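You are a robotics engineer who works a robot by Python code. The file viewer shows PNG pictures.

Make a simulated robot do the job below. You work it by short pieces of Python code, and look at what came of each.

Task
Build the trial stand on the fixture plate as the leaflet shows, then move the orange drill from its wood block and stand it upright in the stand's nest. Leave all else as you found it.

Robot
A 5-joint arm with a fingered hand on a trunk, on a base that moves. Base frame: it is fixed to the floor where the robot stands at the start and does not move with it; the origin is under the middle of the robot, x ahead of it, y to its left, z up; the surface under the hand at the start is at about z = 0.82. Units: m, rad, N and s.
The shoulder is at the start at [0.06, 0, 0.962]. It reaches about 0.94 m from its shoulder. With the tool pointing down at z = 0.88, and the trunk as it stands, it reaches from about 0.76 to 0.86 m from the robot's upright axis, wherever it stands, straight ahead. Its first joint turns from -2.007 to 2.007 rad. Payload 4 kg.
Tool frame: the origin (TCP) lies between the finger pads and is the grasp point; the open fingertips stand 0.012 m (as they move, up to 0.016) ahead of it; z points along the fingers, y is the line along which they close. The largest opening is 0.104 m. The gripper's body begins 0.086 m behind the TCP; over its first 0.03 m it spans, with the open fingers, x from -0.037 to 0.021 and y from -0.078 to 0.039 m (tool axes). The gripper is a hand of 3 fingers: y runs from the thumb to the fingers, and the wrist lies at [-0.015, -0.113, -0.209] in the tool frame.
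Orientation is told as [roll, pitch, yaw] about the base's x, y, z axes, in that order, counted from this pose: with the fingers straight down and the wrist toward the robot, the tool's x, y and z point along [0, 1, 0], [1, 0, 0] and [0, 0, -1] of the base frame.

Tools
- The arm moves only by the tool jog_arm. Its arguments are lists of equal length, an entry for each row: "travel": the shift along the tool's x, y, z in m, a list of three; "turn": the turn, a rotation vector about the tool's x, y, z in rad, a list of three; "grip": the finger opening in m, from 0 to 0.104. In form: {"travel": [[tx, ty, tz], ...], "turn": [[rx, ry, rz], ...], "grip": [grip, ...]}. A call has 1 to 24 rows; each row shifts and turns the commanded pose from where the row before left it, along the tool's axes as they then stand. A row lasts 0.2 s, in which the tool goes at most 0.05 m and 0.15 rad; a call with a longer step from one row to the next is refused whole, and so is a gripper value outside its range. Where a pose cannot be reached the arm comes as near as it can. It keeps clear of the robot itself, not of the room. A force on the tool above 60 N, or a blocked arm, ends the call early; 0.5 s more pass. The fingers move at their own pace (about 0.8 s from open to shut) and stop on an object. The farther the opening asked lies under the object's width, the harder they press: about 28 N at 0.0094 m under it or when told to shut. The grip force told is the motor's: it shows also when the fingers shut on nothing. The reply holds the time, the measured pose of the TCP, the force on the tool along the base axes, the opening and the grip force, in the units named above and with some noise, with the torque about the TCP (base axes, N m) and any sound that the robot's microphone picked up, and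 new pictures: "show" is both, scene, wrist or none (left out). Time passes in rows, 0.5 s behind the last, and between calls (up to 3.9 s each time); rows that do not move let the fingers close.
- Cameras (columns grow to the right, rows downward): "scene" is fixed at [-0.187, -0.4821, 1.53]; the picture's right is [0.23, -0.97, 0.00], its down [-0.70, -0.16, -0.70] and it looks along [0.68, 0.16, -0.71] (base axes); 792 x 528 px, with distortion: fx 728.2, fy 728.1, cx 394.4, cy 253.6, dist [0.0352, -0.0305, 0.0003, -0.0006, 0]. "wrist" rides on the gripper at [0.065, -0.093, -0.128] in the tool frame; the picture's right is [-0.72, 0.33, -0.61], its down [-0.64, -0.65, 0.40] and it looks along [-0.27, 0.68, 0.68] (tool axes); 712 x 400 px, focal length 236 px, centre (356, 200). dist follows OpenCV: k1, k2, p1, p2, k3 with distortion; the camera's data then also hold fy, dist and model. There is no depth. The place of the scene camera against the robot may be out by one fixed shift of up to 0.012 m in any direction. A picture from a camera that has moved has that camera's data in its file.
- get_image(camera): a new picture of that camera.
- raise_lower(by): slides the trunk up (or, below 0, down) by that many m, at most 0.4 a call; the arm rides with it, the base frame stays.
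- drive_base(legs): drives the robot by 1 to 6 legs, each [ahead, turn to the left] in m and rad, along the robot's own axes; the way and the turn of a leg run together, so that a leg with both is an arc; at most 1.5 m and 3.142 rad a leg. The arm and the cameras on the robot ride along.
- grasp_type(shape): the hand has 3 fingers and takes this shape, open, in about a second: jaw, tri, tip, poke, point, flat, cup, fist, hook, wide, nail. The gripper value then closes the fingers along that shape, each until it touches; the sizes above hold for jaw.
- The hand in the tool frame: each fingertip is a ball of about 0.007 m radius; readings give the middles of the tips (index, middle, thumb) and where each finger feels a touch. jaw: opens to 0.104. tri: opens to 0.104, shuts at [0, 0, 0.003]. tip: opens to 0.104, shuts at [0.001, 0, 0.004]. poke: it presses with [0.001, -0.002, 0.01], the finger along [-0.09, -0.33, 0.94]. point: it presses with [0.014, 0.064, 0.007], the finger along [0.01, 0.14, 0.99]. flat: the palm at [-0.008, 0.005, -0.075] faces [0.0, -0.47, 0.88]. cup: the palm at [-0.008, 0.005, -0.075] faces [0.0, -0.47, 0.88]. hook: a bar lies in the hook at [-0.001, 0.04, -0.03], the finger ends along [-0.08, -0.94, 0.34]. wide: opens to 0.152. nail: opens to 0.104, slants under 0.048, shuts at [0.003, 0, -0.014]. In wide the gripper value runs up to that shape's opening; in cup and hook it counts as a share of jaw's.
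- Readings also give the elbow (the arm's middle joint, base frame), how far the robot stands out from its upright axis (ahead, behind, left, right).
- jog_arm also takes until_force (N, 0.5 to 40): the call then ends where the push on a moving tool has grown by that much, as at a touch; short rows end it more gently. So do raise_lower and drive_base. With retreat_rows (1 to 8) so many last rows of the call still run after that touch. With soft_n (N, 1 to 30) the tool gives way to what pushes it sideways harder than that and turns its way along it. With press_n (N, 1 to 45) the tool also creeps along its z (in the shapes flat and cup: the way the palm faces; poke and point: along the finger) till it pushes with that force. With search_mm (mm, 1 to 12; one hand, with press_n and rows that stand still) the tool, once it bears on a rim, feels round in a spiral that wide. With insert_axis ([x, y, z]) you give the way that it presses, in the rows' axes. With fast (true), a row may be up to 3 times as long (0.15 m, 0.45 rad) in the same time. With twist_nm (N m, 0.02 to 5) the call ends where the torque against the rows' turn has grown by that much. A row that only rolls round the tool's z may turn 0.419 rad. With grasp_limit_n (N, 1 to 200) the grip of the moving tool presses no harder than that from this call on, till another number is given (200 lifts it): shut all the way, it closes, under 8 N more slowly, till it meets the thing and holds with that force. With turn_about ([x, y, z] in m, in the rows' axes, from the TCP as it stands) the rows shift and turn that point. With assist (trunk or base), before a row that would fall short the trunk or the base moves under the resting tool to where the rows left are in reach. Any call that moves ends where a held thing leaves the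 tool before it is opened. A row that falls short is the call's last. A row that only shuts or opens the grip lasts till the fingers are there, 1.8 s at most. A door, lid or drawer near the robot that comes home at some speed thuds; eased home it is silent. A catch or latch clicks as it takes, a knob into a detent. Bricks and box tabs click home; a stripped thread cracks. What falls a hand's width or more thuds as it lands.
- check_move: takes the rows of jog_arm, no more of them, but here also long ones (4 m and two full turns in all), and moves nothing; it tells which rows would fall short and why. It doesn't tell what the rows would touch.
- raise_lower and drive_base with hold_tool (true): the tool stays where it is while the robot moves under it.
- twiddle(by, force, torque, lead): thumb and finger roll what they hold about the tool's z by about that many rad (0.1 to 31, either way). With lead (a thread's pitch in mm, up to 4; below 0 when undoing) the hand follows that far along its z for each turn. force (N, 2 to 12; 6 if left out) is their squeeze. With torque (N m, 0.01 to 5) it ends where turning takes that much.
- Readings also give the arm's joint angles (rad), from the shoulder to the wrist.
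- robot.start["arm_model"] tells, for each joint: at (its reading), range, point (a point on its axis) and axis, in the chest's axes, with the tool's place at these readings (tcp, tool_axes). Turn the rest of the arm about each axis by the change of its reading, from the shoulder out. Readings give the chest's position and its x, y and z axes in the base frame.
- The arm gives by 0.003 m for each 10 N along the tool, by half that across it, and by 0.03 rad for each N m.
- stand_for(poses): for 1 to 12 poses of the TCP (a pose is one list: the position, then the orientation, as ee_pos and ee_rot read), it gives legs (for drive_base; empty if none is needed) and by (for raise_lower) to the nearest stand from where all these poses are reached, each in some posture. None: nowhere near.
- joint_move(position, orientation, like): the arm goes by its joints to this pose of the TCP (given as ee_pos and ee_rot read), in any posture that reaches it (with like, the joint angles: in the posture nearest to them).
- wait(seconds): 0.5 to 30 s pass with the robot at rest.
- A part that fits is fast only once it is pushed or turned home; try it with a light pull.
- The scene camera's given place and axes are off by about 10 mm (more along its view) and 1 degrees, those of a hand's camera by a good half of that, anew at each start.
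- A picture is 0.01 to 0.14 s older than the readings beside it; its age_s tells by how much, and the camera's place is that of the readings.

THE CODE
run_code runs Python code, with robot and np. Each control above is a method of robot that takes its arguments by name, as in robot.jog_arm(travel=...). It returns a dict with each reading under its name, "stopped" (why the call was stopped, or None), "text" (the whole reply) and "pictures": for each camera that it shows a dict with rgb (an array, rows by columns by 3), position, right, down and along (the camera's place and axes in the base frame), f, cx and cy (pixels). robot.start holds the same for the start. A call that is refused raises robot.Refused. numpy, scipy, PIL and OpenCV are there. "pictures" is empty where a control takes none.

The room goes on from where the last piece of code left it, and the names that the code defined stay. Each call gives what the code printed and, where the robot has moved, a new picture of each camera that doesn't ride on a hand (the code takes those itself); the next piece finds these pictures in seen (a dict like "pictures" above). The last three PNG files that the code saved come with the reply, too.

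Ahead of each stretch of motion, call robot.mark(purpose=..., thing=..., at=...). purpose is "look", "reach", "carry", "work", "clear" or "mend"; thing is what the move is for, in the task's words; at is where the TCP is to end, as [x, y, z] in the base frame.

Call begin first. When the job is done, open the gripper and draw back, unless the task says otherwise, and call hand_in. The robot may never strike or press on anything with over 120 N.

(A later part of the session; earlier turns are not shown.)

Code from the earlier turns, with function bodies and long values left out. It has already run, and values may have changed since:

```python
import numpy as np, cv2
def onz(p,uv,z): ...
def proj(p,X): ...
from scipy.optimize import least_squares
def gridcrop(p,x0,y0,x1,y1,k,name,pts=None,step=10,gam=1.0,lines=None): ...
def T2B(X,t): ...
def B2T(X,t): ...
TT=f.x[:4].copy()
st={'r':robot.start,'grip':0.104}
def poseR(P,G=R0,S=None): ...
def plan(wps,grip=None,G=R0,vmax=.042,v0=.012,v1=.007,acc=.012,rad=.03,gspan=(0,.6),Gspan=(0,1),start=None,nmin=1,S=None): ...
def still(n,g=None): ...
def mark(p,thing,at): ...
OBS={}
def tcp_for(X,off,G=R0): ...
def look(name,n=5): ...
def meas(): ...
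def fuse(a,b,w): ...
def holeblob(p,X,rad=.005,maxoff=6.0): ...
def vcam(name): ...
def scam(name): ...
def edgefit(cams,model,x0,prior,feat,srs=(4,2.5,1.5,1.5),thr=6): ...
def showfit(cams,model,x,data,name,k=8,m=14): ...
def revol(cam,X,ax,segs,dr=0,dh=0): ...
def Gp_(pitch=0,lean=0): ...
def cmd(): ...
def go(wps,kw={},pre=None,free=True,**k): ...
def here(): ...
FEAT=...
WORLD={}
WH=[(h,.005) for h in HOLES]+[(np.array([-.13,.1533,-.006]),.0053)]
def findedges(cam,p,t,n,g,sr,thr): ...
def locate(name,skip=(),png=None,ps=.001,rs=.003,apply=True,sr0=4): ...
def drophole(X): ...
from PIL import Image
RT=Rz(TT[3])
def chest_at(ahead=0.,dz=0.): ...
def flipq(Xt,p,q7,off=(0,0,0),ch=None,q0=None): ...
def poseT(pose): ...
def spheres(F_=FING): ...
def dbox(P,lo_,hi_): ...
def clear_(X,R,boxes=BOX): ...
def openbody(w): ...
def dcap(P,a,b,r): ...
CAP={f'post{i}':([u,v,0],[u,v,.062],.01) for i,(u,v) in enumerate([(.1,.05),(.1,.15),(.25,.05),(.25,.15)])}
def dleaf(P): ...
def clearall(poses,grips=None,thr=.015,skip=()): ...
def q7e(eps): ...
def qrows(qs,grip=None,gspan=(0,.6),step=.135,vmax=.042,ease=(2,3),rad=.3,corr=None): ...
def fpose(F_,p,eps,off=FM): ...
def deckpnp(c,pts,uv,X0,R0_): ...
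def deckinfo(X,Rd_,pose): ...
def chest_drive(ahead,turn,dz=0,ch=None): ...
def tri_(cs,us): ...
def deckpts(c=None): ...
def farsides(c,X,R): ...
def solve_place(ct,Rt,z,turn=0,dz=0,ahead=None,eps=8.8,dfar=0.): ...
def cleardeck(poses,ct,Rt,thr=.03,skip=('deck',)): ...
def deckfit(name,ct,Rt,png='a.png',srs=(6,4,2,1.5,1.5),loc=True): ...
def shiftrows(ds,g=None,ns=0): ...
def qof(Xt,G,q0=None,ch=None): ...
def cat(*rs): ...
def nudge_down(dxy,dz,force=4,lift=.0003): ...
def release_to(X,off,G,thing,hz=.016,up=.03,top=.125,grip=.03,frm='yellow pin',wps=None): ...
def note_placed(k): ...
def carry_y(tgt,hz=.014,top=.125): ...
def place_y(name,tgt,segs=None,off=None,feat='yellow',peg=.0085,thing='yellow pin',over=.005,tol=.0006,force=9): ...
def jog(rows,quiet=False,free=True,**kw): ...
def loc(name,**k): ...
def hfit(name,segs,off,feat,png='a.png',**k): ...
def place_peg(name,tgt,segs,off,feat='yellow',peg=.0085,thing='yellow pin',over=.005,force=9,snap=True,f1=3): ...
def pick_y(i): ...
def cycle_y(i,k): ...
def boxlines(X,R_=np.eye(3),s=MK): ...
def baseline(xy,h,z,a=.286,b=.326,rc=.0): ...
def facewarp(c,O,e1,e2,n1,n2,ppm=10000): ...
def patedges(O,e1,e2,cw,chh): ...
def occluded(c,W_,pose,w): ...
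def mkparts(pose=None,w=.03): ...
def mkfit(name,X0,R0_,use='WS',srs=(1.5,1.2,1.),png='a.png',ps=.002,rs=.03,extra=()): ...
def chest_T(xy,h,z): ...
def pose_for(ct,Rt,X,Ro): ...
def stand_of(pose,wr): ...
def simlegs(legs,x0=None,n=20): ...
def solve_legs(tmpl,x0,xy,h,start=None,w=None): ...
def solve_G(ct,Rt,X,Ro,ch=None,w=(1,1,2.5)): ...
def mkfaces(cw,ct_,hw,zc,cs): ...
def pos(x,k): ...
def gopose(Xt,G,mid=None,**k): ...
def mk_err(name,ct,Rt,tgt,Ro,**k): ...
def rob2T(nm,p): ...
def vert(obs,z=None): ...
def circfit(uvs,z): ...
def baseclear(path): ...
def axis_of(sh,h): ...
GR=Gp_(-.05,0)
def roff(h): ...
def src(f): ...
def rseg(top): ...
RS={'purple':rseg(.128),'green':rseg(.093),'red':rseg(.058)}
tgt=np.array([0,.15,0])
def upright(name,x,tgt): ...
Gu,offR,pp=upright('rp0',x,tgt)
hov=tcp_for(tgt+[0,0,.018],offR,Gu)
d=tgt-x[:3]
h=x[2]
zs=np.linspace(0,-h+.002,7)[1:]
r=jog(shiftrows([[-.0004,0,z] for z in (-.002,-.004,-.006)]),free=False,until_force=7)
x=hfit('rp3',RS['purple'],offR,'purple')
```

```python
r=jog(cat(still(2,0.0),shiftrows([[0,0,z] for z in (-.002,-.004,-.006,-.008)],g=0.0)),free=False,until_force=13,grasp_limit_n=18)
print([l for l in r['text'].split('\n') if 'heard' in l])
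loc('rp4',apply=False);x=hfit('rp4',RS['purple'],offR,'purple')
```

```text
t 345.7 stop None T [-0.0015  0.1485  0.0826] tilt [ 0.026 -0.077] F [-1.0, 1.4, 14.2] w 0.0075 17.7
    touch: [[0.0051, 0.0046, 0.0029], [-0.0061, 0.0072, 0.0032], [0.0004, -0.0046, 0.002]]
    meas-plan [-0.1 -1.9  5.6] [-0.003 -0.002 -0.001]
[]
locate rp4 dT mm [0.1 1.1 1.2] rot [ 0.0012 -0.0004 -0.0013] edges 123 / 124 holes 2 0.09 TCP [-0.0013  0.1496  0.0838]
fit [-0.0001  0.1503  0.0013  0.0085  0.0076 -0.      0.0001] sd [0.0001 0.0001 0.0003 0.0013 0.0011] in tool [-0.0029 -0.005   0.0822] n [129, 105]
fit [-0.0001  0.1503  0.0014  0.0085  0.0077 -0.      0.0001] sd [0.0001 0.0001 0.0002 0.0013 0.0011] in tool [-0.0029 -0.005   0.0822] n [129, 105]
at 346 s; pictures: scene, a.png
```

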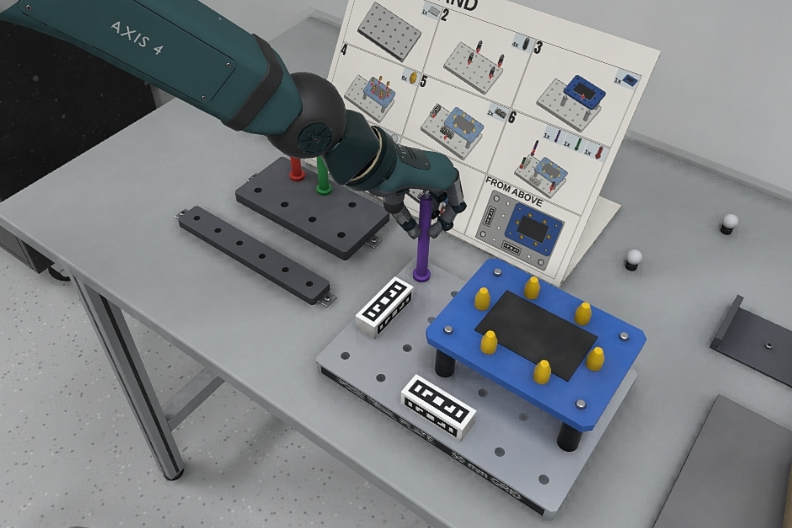

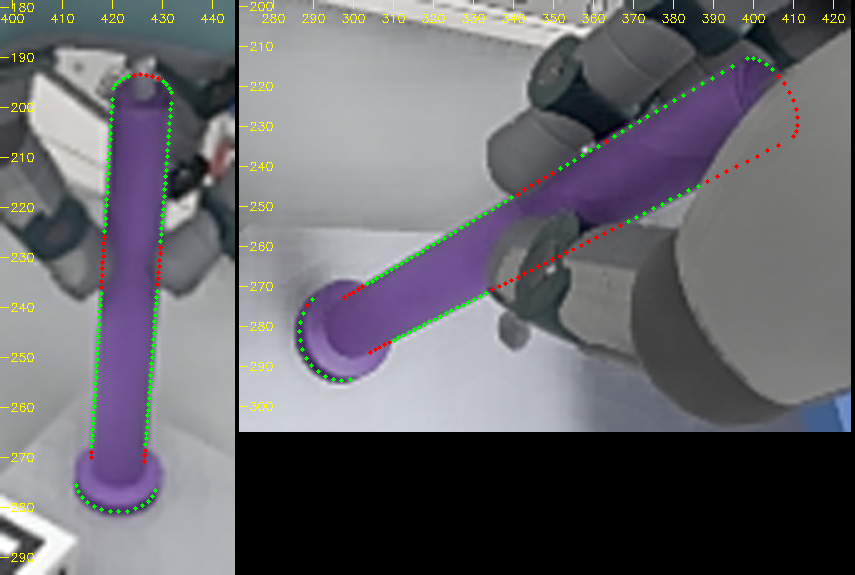

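```python
look('rp5',12)
c=scam('rp5');u=proj(c,np.array([[0,.15,0]]))[0];print(u)
th=np.linspace(0,2*np.pi,40)
ring=lambda X,r:np.array(X)+np.c_[r*np.cos(th),r*np.sin(th),0*th]
a1=gridcrop(c,int(u[0])-22,int(u[1])-22,int(u[0])+22,int(u[1])+22,14,None,step=5)
c2=scam('ro0');u2=proj(c2,np.array([[-.1546,.2074,-.006]]))[0]
a2=gridcrop(c2,int(u2[0])-22,int(u2[1])-22,int(u2[0])+22,int(u2[1])+22,14,None,step=5,gam=.7)
Image.fromarray(np.hstack([a1,a2])).save('a.png')
print(OBS['rp5']['r']['text'])
```

```text
[420.6337 275.6465]
time_s: 345.7
ee_pos: [0.4166, -0.3625, 0.9262]
ee_rot: [0.026, -0.077, -0.994]
wrist_force: [-1.0, 1.4, 14.2]
ft_torque: [-0.01, 0.01, 0.01]
gripper_width: 0.0075
grip_force: 17.7
shape: tri
fingertips: [[0.0083, 0.0074, 0.0033], [-0.0085, 0.0108, 0.0028], [-0.0001, -0.0089, 0.0023]]
touch: [[0.0051, 0.0046, 0.0029], [-0.0061, 0.0072, 0.0032], [0.0004, -0.0046, 0.002]]
joint angles: [1.552, 0.716, 0.0, 1.632, 0.0, 0.072, 0.04]
elbow: [0.168, -0.0353, 1.3463]
joints allow a turn about the tool's z of: [0.0, 0.0]
trunk travel left (down, up): [-0.629, 0.361]
robot x, y, heading: [-0.0236, 0.1375, 0.586]
stands out: [0.286, 0.286, 0.326, 0.708]
chest position: [-0.0254, 0.1382, 1.115]
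chest axes: [[0.8311, 0.5562, 0.0001], [-0.5562, 0.8311, -0.0012], [-0.0007, 0.0009, 1.0]]
at 346 s; pictures: a.png
```

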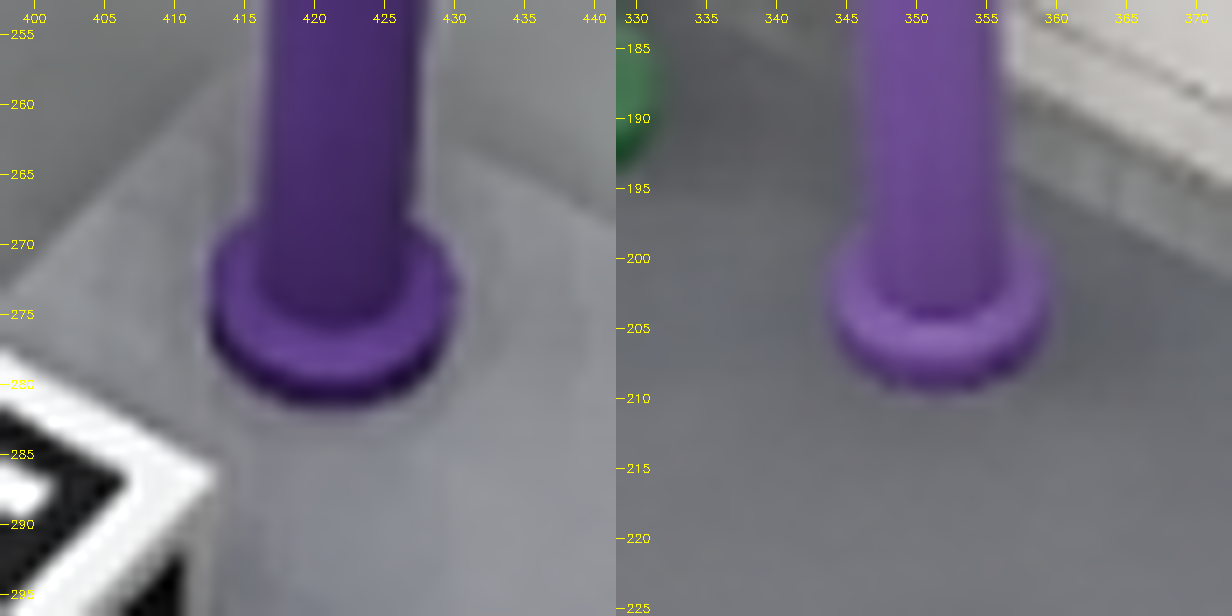

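```python
r=jog(cat(still(1,0.0),shiftrows([[0,0,z] for z in (-.0015,-.003,-.0045,-.006)],g=0.0)),free=False,until_force=10,grasp_limit_n=26)
print([l for l in r['text'].split('\n') if 'heard' in l])
loc('rp6',apply=False);x=hfit('rp6',RS['purple'],offR,'purple')
```

```text
t 347.0 stop None T [0.0001 0.1493 0.0819] tilt [ 0.026 -0.09 ] F [-0.8, 0.4, 19.0] w 0.0059 25.6
    touch: [[0.0069, 0.0061, -0.0003], [-0.0042, 0.0107, 0.0058], [0.0013, -0.0002, 0.0009]]
    meas-plan [ 1.4 -1.2 10.9] [-0.014 -0.009 -0.001]
[]
locate rp6 dT mm [0.6 0.1 0.6] rot [ 0.0019 -0.0001 -0.0023] edges 122 / 125 holes 3 0.06 TCP [0.0007 0.1493 0.0825]
fit [ 0.0003  0.1506  0.0016  0.0444  0.0481 -0.     -0.0087] sd [0.0001 0.0001 0.0002 0.0013 0.0012] in tool [-0.0012 -0.0063  0.0806] n [127, 95]
fit [ 0.0003  0.1506  0.0017  0.0445  0.049  -0.0001 -0.0009] sd [0.0001 0.0001 0.0002 0.0012 0.0012] in tool [-0.0012 -0.0063  0.0806] n [128, 97]
at 347 s; pictures: scene, a.png
```

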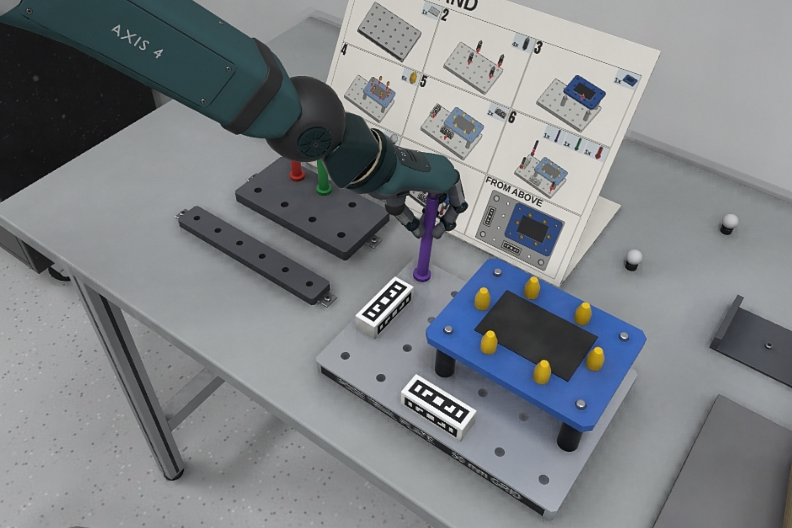

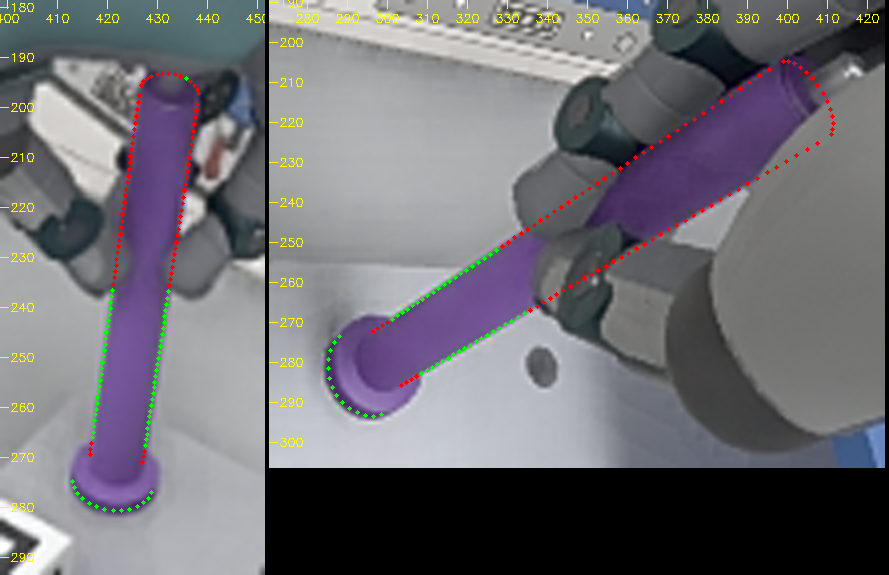

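```python
look('rp7',15)
c=scam('rp7')
a1=gridcrop(c,500,100,600,210,9,None,step=20)
Image.fromarray(a1).save('a.png')
c=scam('rp0');a2=gridcrop(c,400,245,445,290,14,None,step=5)
c=scam('rp1');a3=gridcrop(c,400,245,445,290,14,None,step=5)
Image.fromarray(np.hstack([a2,a3])).save('b.png')
c=vcam('rp0')[0];Image.fromarray(gridcrop(c,290,60,440,230,6,None,step=20)).save('c.png')
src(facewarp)
```

```text
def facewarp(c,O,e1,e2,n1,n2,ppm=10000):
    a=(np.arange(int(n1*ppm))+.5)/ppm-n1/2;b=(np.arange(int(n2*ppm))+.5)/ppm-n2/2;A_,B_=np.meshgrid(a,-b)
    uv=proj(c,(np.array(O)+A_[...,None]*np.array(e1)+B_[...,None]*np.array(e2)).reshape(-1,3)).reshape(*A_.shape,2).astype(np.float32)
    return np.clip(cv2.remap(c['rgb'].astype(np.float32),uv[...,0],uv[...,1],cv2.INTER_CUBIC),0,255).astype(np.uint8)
at 347 s; pictures: a.png, b.png, c.png
```

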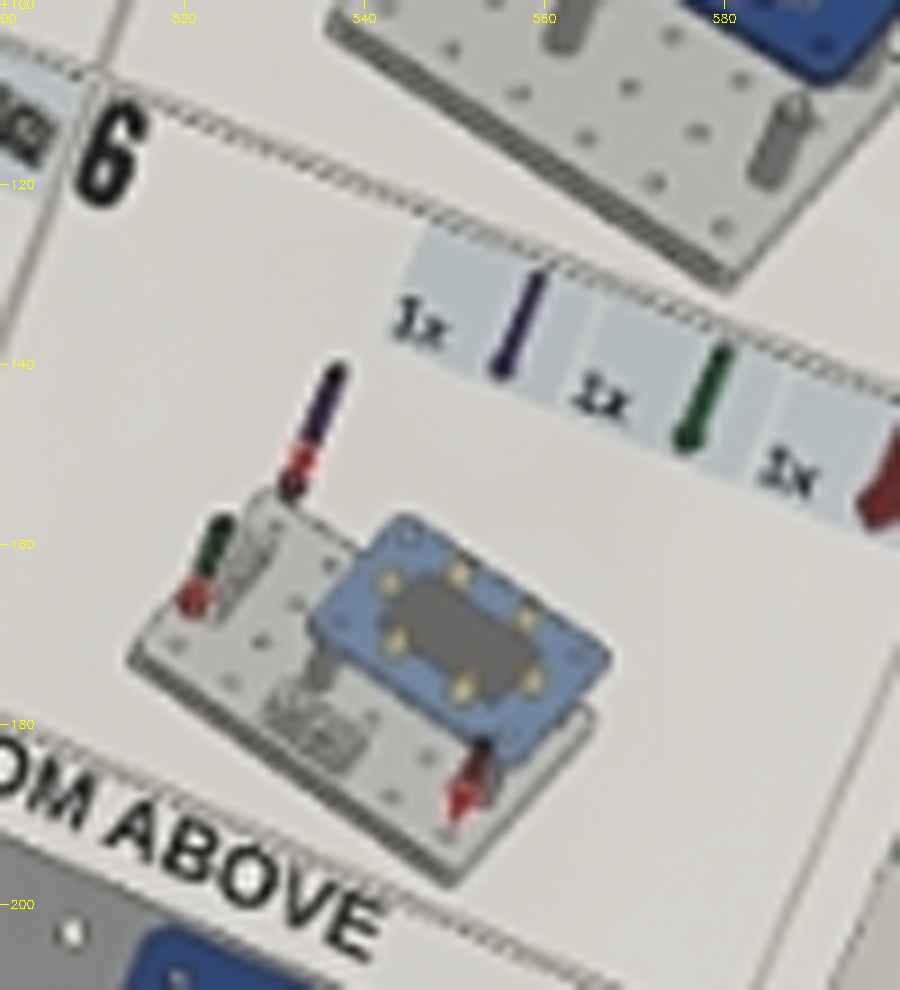

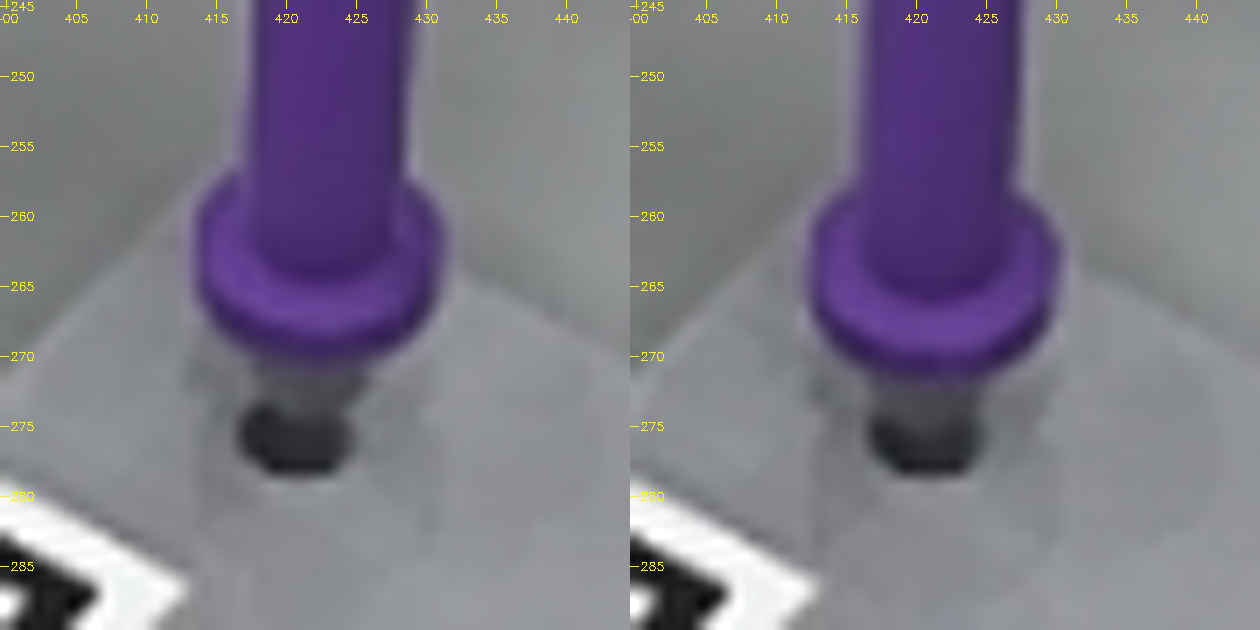

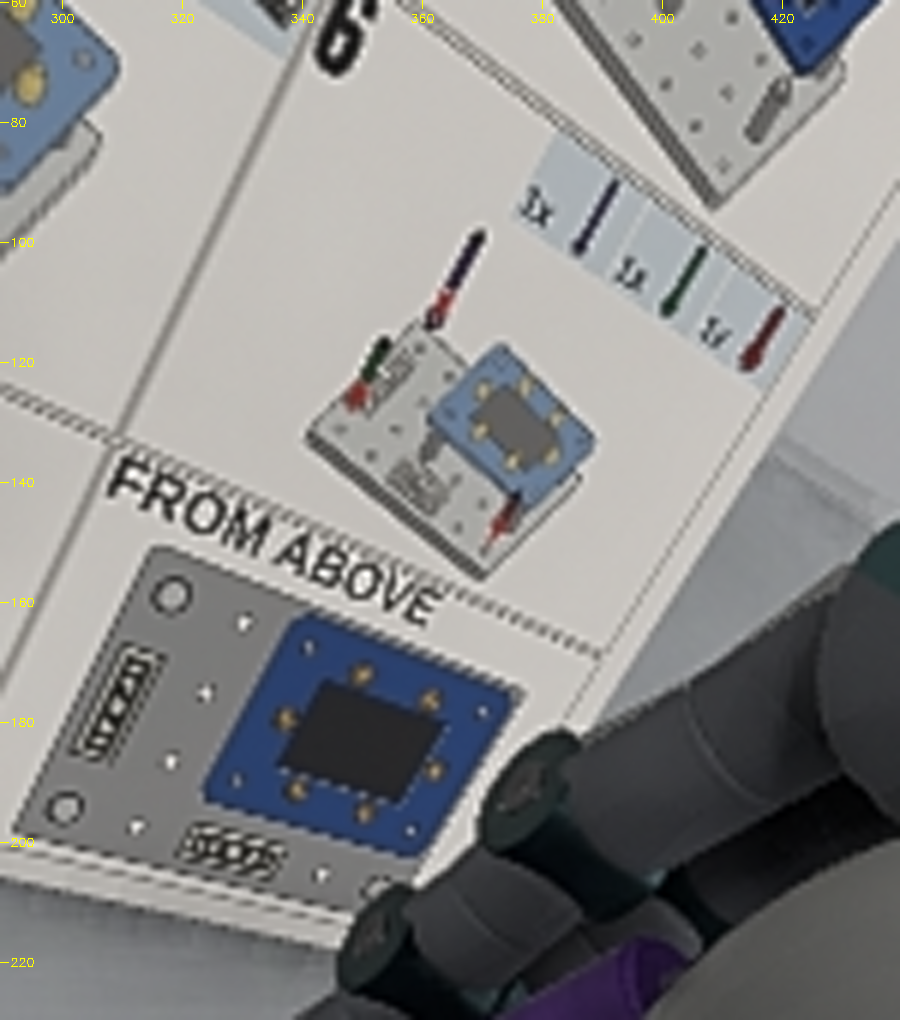

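```python
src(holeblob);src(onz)
for nm in ('rp0','rp1','rp5','rp7'):
    c=scam(nm);b=holeblob(c,np.array([-.1546,.2074,-.006]),.0053,3)
    w=vcam(nm)[0];bw=holeblob(w,np.array([-.1546,.2074,-.006]),.0053,3)
    print(nm,b and onz(c,b[0],-.006), bw and onz(w,bw[0],-.006), (tri_([c,w],[b[0],bw[0]]) if b and bw else None))
for nm in ('ro0','rg0'):
    c=scam(nm);b=holeblob(c,np.array([0,.15,0]),.005,3);print(nm,b and onz(c,b[0],0))
```

```text
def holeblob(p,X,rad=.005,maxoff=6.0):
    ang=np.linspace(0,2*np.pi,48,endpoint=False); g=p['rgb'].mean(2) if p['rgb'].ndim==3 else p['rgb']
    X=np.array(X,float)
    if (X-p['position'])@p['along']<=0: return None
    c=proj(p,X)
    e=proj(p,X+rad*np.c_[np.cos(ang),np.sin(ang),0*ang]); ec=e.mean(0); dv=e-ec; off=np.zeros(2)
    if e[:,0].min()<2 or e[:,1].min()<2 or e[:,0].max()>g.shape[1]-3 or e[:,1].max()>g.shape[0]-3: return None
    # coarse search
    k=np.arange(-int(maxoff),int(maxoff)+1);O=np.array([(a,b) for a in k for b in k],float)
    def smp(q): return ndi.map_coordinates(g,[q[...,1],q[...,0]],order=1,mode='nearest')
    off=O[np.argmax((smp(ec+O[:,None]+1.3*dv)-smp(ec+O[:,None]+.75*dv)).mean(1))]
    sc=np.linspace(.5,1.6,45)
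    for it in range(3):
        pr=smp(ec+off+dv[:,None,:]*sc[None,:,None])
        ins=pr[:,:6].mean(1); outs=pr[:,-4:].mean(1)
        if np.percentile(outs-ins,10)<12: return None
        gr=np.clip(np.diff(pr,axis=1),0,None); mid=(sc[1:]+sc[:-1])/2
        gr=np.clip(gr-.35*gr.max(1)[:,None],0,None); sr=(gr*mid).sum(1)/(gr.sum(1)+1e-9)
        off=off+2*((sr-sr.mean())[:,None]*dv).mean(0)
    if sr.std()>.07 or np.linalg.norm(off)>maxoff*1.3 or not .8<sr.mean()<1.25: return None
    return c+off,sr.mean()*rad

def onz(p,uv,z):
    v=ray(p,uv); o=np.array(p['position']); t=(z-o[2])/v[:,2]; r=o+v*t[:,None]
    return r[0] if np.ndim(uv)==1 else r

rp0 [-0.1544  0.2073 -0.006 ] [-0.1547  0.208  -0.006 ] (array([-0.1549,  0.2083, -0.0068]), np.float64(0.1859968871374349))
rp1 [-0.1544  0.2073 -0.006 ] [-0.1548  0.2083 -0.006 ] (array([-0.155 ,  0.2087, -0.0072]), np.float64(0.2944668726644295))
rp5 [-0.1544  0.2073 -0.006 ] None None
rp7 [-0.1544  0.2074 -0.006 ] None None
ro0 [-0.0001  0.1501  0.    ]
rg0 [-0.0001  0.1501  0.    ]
at 347 s; pictures: none, as the robot has not moved
```

```python
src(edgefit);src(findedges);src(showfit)
def flfit(name,X0,top,feat,png,use='SW'):
    cams=[c for c,n in((scam(name),'S'),(vcam(name)[0],'W')) if n in use]
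    def model(c,x):
        a=revol(c,x[:3],[x[3],x[4],1],[(0.0066,.008,top,False,False)],x[5],0)
        ax=np.array([x[3],x[4],1.]);ax/=np.linalg.norm(ax);cc=np.array(c['position'])-x[:3];cp=cc-ax*(cc@ax);e1=cp/np.linalg.norm(cp);e2=np.cross(ax,e1)
        P=[];T=[];N=[]
        for ang in np.radians(np.r_[np.linspace(-88,88,31),np.linspace(92,125,8),np.linspace(-92,-125,8)]):
            n=np.cos(ang)*e1+np.sin(ang)*e2;hh=0 if abs(ang)<np.pi/2 else x[7]
            P.append(x[:3]+ax*hh+x[6]*n);T.append(np.cross(ax,n));N.append(n)
        return np.r_[a[0],P],np.r_[a[1],T],np.r_[a[2],N]
    x0=np.r_[X0,0,0,0,.0103,.003]
    x,data,sd=edgefit(cams,model,x0,lambda x:np.r_[(x[:3]-X0)/.003,x[3:5]/.05,x[5]/.0004,(x[6]-.0103)/.002,(x[7]-.003)/.002],FEAT[feat],srs=(2.5,1.5,1.5))
    showfit(cams,model,x,data,png);print(name,feat,(x*1000).round(2),(sd*1000).round(2));return x
flfit('ro0',np.array([-.155,.208,-.006]),.12,'purple','a.png')
flfit('ro0',np.array([-.205,.208,-.006]),.085,'green','b.png')
flfit('ro0',np.array([-.255,.208,-.006]),.05,'red','b.png')
flfit('rg0',np.array([-.155,.208,-.006]),.12,'purple','c.png')
for nm in ('rp2','rp3','rp4'): flfit(nm,np.array([0,.15,.001]),.12,'purple','c.png')
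```

```text
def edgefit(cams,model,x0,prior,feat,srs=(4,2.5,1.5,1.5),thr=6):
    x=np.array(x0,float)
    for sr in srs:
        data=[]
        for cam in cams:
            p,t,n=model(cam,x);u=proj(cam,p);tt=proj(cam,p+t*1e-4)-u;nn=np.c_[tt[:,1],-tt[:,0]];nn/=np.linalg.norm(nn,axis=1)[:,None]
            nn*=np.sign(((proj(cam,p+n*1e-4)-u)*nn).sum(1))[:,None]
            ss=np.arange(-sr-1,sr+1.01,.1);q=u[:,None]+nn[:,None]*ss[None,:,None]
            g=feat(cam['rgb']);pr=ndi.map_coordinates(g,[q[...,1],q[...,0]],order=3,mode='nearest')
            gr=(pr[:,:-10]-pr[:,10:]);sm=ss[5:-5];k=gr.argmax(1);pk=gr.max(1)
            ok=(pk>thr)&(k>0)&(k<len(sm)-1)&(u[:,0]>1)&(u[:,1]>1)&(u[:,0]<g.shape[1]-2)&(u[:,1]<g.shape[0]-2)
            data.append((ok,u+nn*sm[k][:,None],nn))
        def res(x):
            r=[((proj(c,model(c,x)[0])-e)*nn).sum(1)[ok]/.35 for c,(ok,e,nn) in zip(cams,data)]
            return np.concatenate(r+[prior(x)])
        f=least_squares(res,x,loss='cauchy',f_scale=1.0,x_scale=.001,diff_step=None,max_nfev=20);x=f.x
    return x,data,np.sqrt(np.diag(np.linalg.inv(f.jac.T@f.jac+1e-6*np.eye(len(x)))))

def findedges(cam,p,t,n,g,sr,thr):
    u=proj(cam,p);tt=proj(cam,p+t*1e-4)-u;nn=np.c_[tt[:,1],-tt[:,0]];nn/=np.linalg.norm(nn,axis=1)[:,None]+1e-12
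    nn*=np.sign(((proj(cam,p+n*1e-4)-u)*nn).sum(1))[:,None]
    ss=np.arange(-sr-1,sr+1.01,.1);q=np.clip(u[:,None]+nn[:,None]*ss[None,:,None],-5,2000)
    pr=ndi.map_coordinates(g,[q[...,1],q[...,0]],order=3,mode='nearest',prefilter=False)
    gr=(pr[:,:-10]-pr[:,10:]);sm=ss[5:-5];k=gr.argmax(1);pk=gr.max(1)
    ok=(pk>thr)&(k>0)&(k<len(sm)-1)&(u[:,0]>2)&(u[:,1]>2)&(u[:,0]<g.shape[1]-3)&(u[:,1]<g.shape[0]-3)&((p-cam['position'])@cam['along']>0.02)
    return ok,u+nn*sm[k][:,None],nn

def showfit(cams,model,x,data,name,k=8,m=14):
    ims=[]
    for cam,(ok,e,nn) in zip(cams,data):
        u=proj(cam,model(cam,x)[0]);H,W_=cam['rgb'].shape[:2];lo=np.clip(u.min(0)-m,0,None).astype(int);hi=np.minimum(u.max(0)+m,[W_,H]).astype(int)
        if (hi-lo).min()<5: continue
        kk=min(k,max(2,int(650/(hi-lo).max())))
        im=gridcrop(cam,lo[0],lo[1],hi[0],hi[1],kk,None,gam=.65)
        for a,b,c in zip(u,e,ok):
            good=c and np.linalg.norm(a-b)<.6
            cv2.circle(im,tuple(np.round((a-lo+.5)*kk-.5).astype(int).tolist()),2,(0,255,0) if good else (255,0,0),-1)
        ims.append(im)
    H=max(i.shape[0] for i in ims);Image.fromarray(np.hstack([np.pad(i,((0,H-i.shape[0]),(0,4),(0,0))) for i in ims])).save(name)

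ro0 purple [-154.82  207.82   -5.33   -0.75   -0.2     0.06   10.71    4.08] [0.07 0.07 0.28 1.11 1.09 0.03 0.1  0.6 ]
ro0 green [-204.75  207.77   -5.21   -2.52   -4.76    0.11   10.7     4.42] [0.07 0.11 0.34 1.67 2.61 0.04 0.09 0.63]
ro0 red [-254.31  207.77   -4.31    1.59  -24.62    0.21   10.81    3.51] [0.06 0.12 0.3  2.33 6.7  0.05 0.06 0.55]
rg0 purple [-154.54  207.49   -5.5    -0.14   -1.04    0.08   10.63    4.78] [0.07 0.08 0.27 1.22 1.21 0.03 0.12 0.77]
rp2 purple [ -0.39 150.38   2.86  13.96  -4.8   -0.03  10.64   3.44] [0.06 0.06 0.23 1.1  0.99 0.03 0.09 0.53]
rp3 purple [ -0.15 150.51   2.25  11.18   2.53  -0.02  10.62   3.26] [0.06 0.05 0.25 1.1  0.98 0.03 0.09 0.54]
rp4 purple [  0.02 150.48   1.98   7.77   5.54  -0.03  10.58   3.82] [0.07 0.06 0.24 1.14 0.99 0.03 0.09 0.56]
at 347 s; pictures: a.png, b.png, c.png
```

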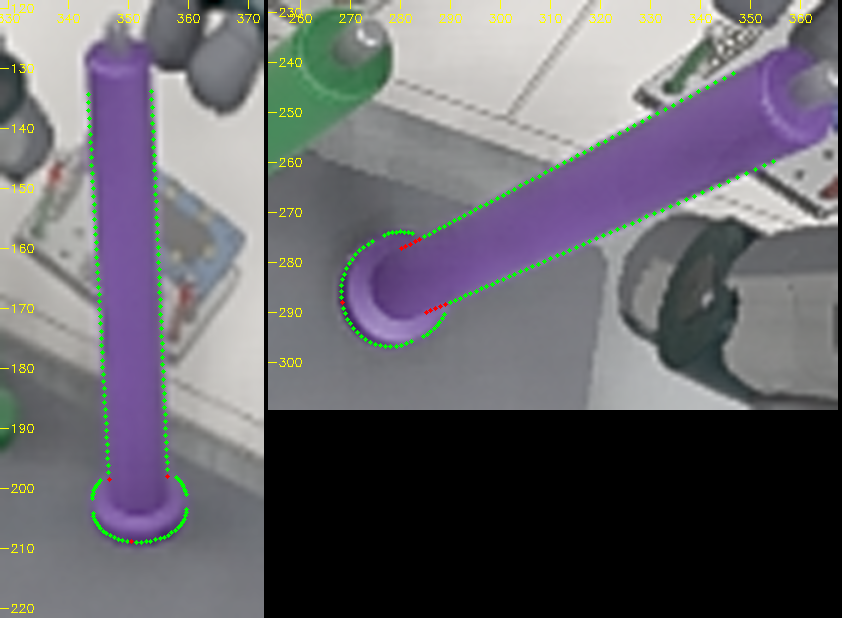

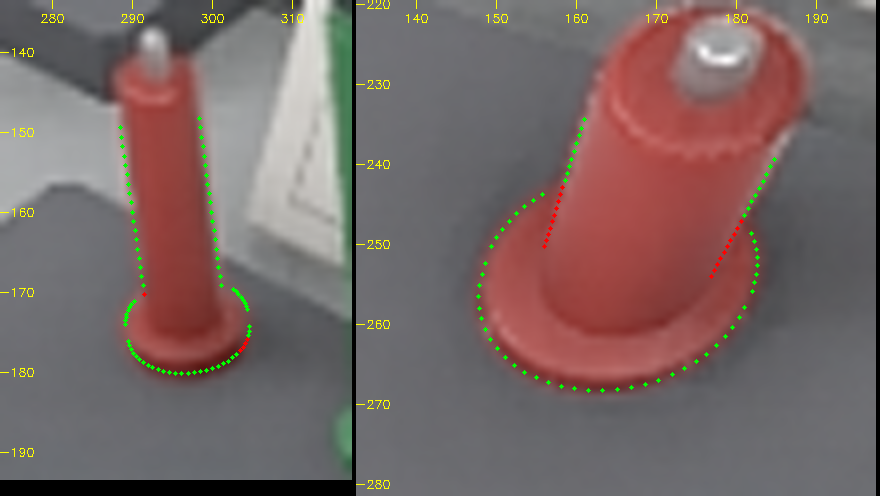

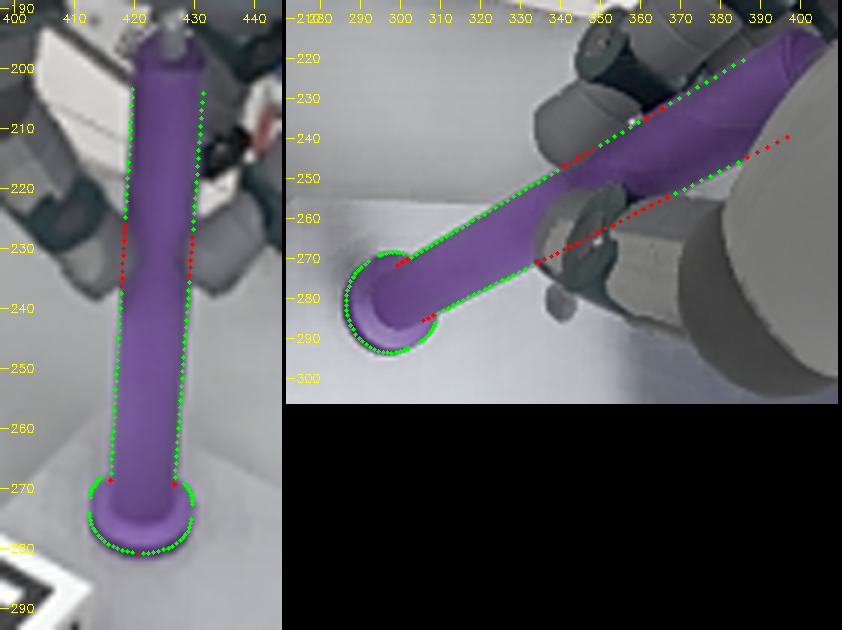

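```python
def darkfl(name,X,tilt,rf,png=None,span=70):
    out=[]
    for cam in (scam(name),vcam(name)[0]):
        def model(c,x):
            ax=np.array([tilt[0],tilt[1],1.]);O=np.array([X[0],X[1],x[0]]);cc=np.array(c['position'])-O;cp=cc-ax*(cc@ax);e1=cp/np.linalg.norm(cp);e2=np.cross(ax,e1)
            n=np.array([np.cos(a)*e1+np.sin(a)*e2 for a in np.radians(np.linspace(-span,span,31))]);return O+rf*n,np.cross(ax,n),n
        x,data,sd=edgefit([cam],model,[.001],lambda x:(x-.001)/.005,lambda im:-im.mean(2),srs=(1.5,1.2,1.2));out.append(round(x[0]*1000,2))
        if png: showfit([cam],model,x,data,png+str(len(out))+'.png',k=16,m=10)
    return out
for nm,X,t in (('rp2',(-.00039,.15038),(.014,-.005)),('rp3',(-.00015,.1505),(.011,.0025)),('rp4',(0,.15048),(.008,.0055))):
    print(nm,[darkfl(nm,X,t,rf,'d' if rf==.0105 else None) for rf in (.010,.0105,.011)])
```

```text
rp2 [[np.float64(-0.31), np.float64(-0.54)], [np.float64(0.39), np.float64(0.55)], [np.float64(1.11), np.float64(1.76)]]
rp3 [[np.float64(-0.93), np.float64(-1.27)], [np.float64(-0.28), np.float64(-0.18)], [np.float64(0.44), np.float64(1.01)]]
rp4 [[np.float64(-0.92), np.float64(-1.41)], [np.float64(-0.24), np.float64(-0.31)], [np.float64(0.46), np.float64(0.85)]]
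at 347 s; pictures: d1.png, d2.png
```

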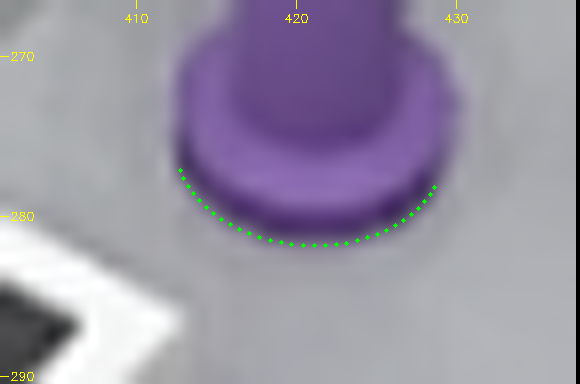

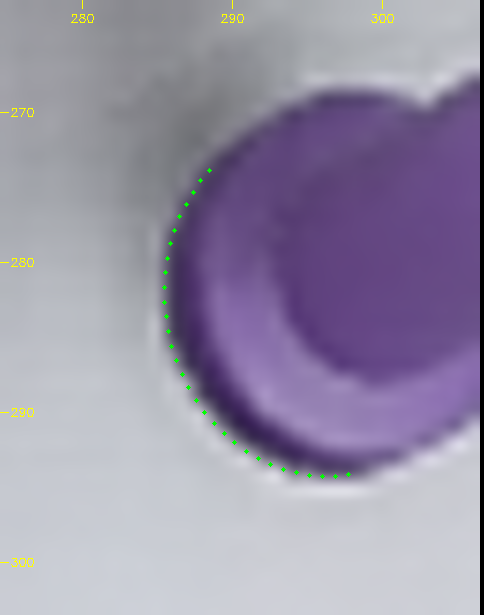

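```python
def darkfl2(name,X,tilt,png=None):
    cams=[scam(name),vcam(name)[0]]
    def model(c,x):
        ax=np.array([tilt[0],tilt[1],1.]);O=np.array([x[3],x[4],x[0]]);cc=np.array(c['position'])-O;cp=cc-ax*(cc@ax);e1=cp/np.linalg.norm(cp);e2=np.cross(ax,e1)
        an=np.radians(np.r_[np.linspace(-88,88,37),np.linspace(94,120,6),np.linspace(-94,-120,6)])
        n=np.array([np.cos(a)*e1+np.sin(a)*e2 for a in an]);return O+x[1]*n+ax*((np.abs(an)>np.pi/2)*x[2])[:,None],np.cross(ax,n),n
    x0=np.array([X[2],.0106,.0035,X[0],X[1]])
    x,data,sd=edgefit(cams,model,x0,lambda x:(x-x0)/np.array([.005,.002,.002,.0003,.0003]),lambda im:-im.mean(2),srs=(1.5,1.2,1.2))
    if png: showfit(cams,model,x,data,png,k=16,m=8)
    print(name,(x*1000).round(2),(sd*1000).round(2));return x
for nm,X,t in (('rp0',(.0021,.1484,.022),(-.0065,.031)),('rp1',(-.0005,.15,.017),(.005,0)),('rp2',(-.00039,.15038,.0005),(.014,-.005)),('rp3',(-.00015,.1505,0),(.011,.0025)),('rp6',(.0003,.1506,0),(.045,.049)),('rp4',(0,.15048,0),(.008,.0055))):
    darkfl2(nm,X,t,'a.png')
```

```text
rp0 [ 23.45  10.87   4.61   2.22 148.56] [0.22 0.09 0.55 0.07 0.07]
rp1 [ 18.37  10.86   4.83  -0.34 150.16] [0.24 0.1  0.6  0.07 0.07]
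rp2 [  0.89  10.83   5.24  -0.23 150.51] [0.21 0.09 0.59 0.07 0.07]
rp3 [  0.33  10.92   4.64  -0.   150.66] [0.2  0.08 0.55 0.07 0.06]
rp6 [  0.75  10.83   4.79   0.54 150.66] [0.19 0.09 0.56 0.07 0.07]
rp4 [  0.3   10.91   4.71   0.12 150.61] [0.2  0.08 0.55 0.07 0.06]
at 347 s; pictures: a.png
```

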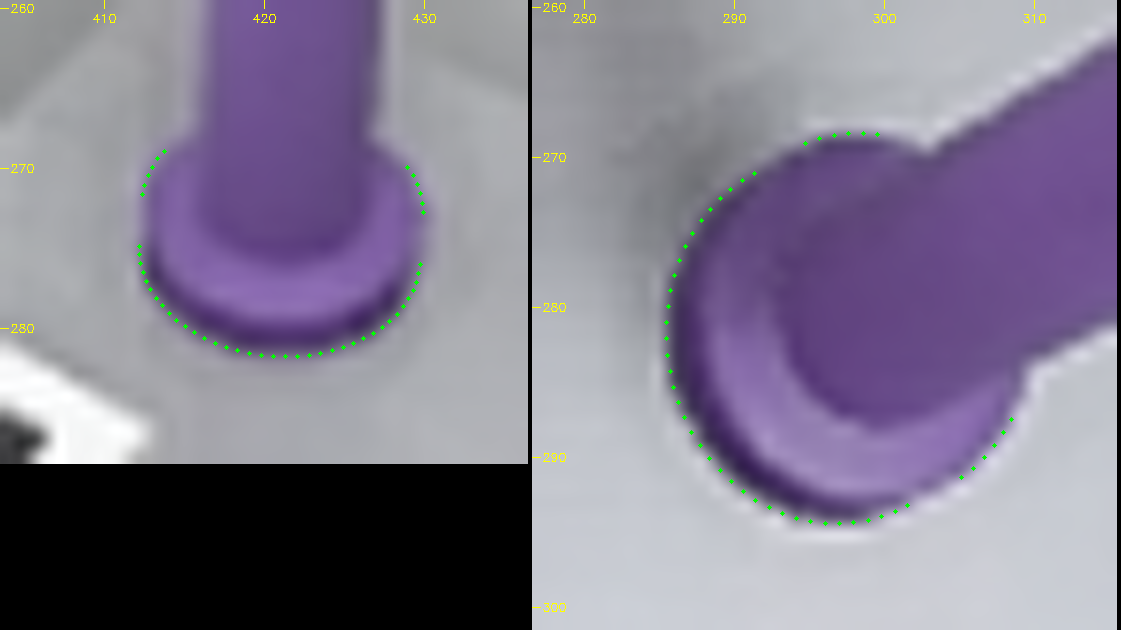

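```python
WH[-1]=(np.array([-.155,.208,-.0068]),.0053);drophole([0,.15,0])
CAP['purple']=([0,.15,0],[0,.15,.131],.0068)
print(B2T(cmd()[0],TT),B2T(meas()[0],TT),here())
gG=tcp_for([-.205,.208,-.007],roff(.055),GR);print(gG)
a=np.array([-.001,.1495,.088])
wps=[a+[0,0,.085],[-.09,.18,.175],gG+[.004,-.002,.085],gG+[0,0,.035]]
st0=(T2B(a,TT),cmd()[1])
rows,poses=plan(wps,G=GR,start=st0,rad=.025,v0=.012,v1=.006,grip=.03)
print(len(poses),clearall(poses,[.03]*len(poses),.015))
for p,R_ in poses: print(B2T(p,TT))
```

```text
[-0.0013  0.1504  0.071 ] [0.0001 0.1493 0.0819] [-0.0013  0.1504  0.071 ]
[-0.2052  0.2074  0.051 ]
12 {'i-purple': (8.9, 1), 'm-purple': (8.7, 1), 't-purple': (7.9, 0), 'i-green': (8.9, 10), 'm-green': (9.5, 11), 't-green': (8.0, 11)}
[-0.001   0.1495  0.0991]
[-0.001   0.1495  0.1211]
[-0.0014  0.1496  0.1539]
[-0.0293  0.1592  0.1736]
[-0.0671  0.1722  0.1745]
[-0.105   0.1833  0.1695]
[-0.1419  0.1918  0.1568]
[-0.176   0.1996  0.1448]
[-0.1984  0.205   0.1278]
[-0.2035  0.2065  0.1068]
[-0.2046  0.2071  0.0926]
[-0.2052  0.2074  0.086 ]
at 347 s; pictures: none, as the robot has not moved
```

```python
mark('clear','purple rod',a+[0,0,.085])
r=jog(cat(shiftrows([[0,0,.006],[0,0,.011]],g=0.0)),free=False,grasp_limit_n=9)
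r=jog(still(1,.03),free=False)
st['cmd']=fuse(cmd(),meas(),.4)
a=here();print(a)
mark('reach','green rod',gG)
wps=[np.array([-.001,.1495,.18]),[-.09,.18,.178],gG+[.004,-.002,.085],gG+[0,0,.03]]
r=go(wps,G=GR,rad=.025,v0=.012,v1=.006,grip=.03)
loc('gr0',png='w.png')
xp=flfit('gr0',np.array([0,.15,.002]),.12,'purple','a.png',use='S')
```

```text
t 347.8 stop None T [-0.0002  0.1504  0.0826] tilt [ 0.025 -0.074] F [-0.2, -0.2, 1.7] w 0.0061 10.5
    touch: [[0.005, 0.0065, 0.0022], [-0.0059, 0.0119, 0.0034], [0.0004, 0.0003, 0.0021]]
    meas-plan [ 1.1 -0.1  0.6] [-0.002  0.     0.   ]
t 349.1 stop None T [-0.0005  0.1495  0.0821] tilt [ 0.026 -0.071] F [-0.6, -0.9, 0.8] w 0.0288 0.0
    mean force: [-0.1, -0.3, 0.87]
    meas-plan [ 0.9 -0.9  0.1] [0.002 0.001 0.   ]
[-0.0008  0.1499  0.0821]
t 352.2 stop None T [-0.2049  0.2077  0.0802] tilt [ 0.   -0.05] F [-0.2, 0.0, -0.2] w 0.0289 0.0
    meas-plan [ 0.4  0.5 -1.1] [ 0.001 -0.     0.001]
locate gr0 dT mm [-0.7 -0.4  0.3] rot [-0.0015  0.0016 -0.0001] edges 39 / 127 holes 4 0.12 TCP [-0.2056  0.2073  0.0805]
gr0 purple [ -0.09 150.41   2.36   7.27  -8.32  -0.02  10.59   3.18] [ 1.12  1.75  2.27 23.05 36.34  0.06  0.17  0.96]
at 352 s; pictures: scene, w.png, a.png
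```

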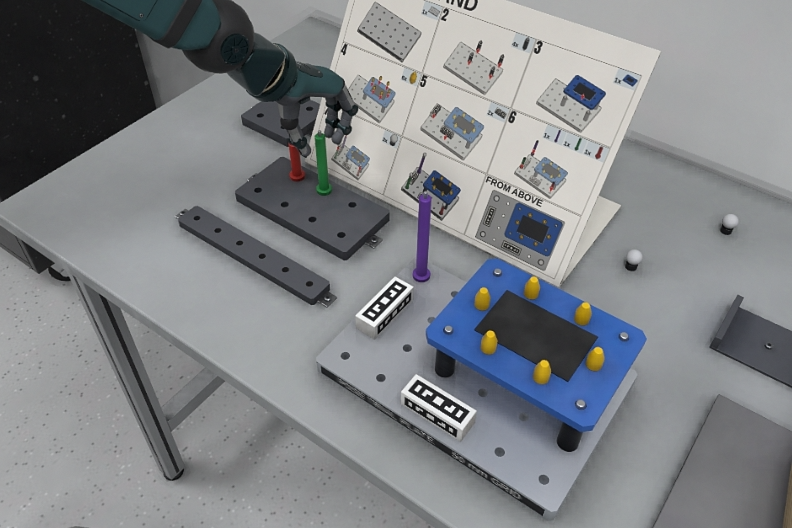

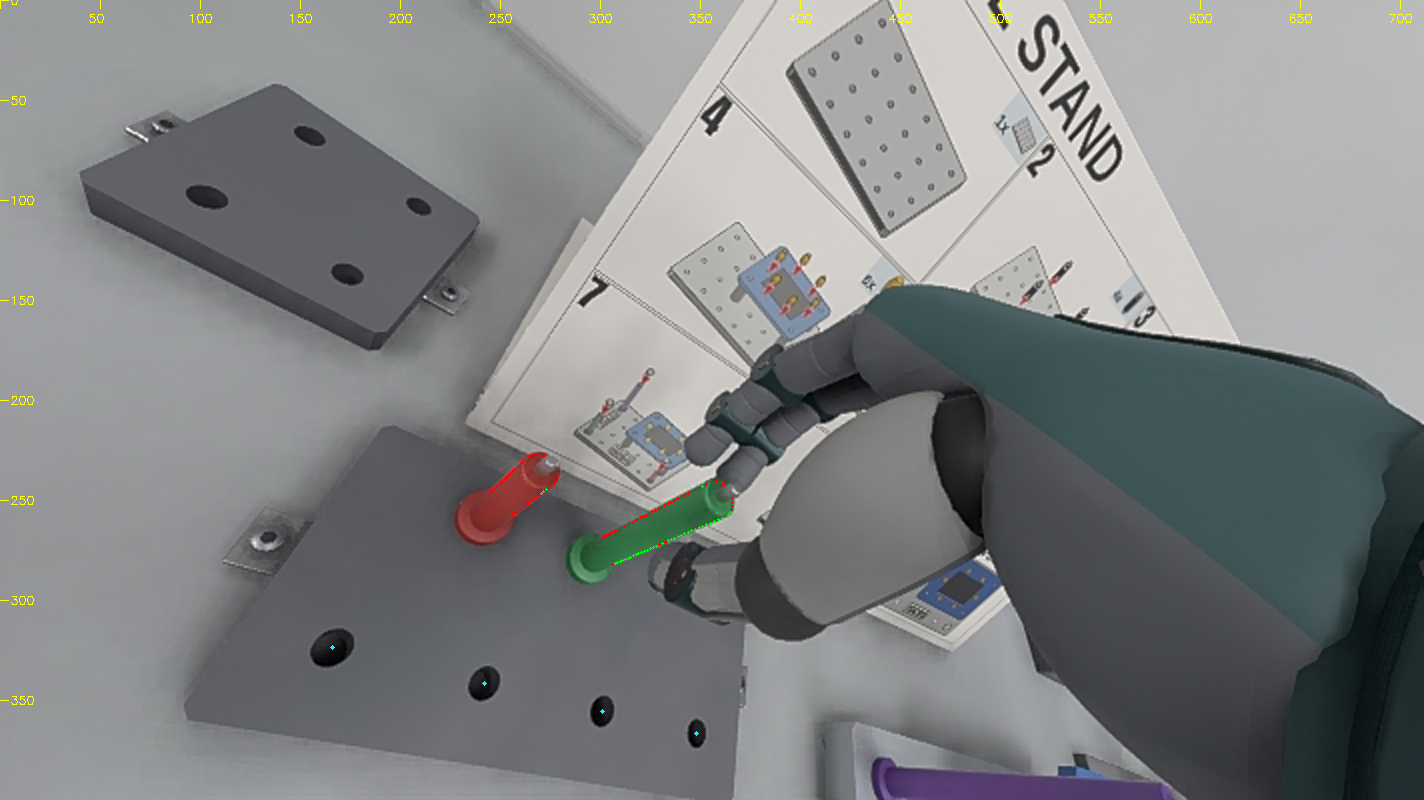

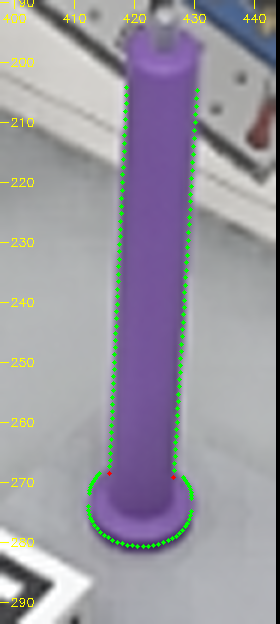

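```python
for k,top in (('red',.0585),('green',.0935)):
    X,_,ft=WORLD[k];WORLD[k]=(np.array([X[0],.2079,-.0065]),[(0.0066,.006,top,False,True)],ft)
look('gr0',8);locate('gr0',png='w.png')
w=vcam('gr0')[0]
Image.fromarray(gridcrop(w,420,365,480,400,20,None,step=5)).save('b.png')
x=hfit('gr0',RS['green'],vcam('gr0')[1][1].T@(T2B([-.205,.208,-.006],TT)-vcam('gr0')[1][0]),'green')
```

```text
locate gr0 dT mm [ 0.1 -0.2  0. ] rot [-0.0013 -0.0017 -0.0004] edges 116 / 126 holes 4 0.15 TCP [-0.2055  0.2071  0.0805]
fit [-0.2051  0.2078 -0.006   0.0003  0.0024  0.      0.0003] sd [0.0001 0.0001 0.0002 0.0018 0.0019] in tool [-0.0001 -0.0037  0.0864] n [105, 97]
fit [-0.2051  0.2078 -0.006   0.0004  0.0022  0.      0.0003] sd [0.0001 0.0001 0.0002 0.0018 0.0019] in tool [-0.0001 -0.0037  0.0864] n [105, 97]
at 352 s; pictures: w.png, b.png, a.png
```

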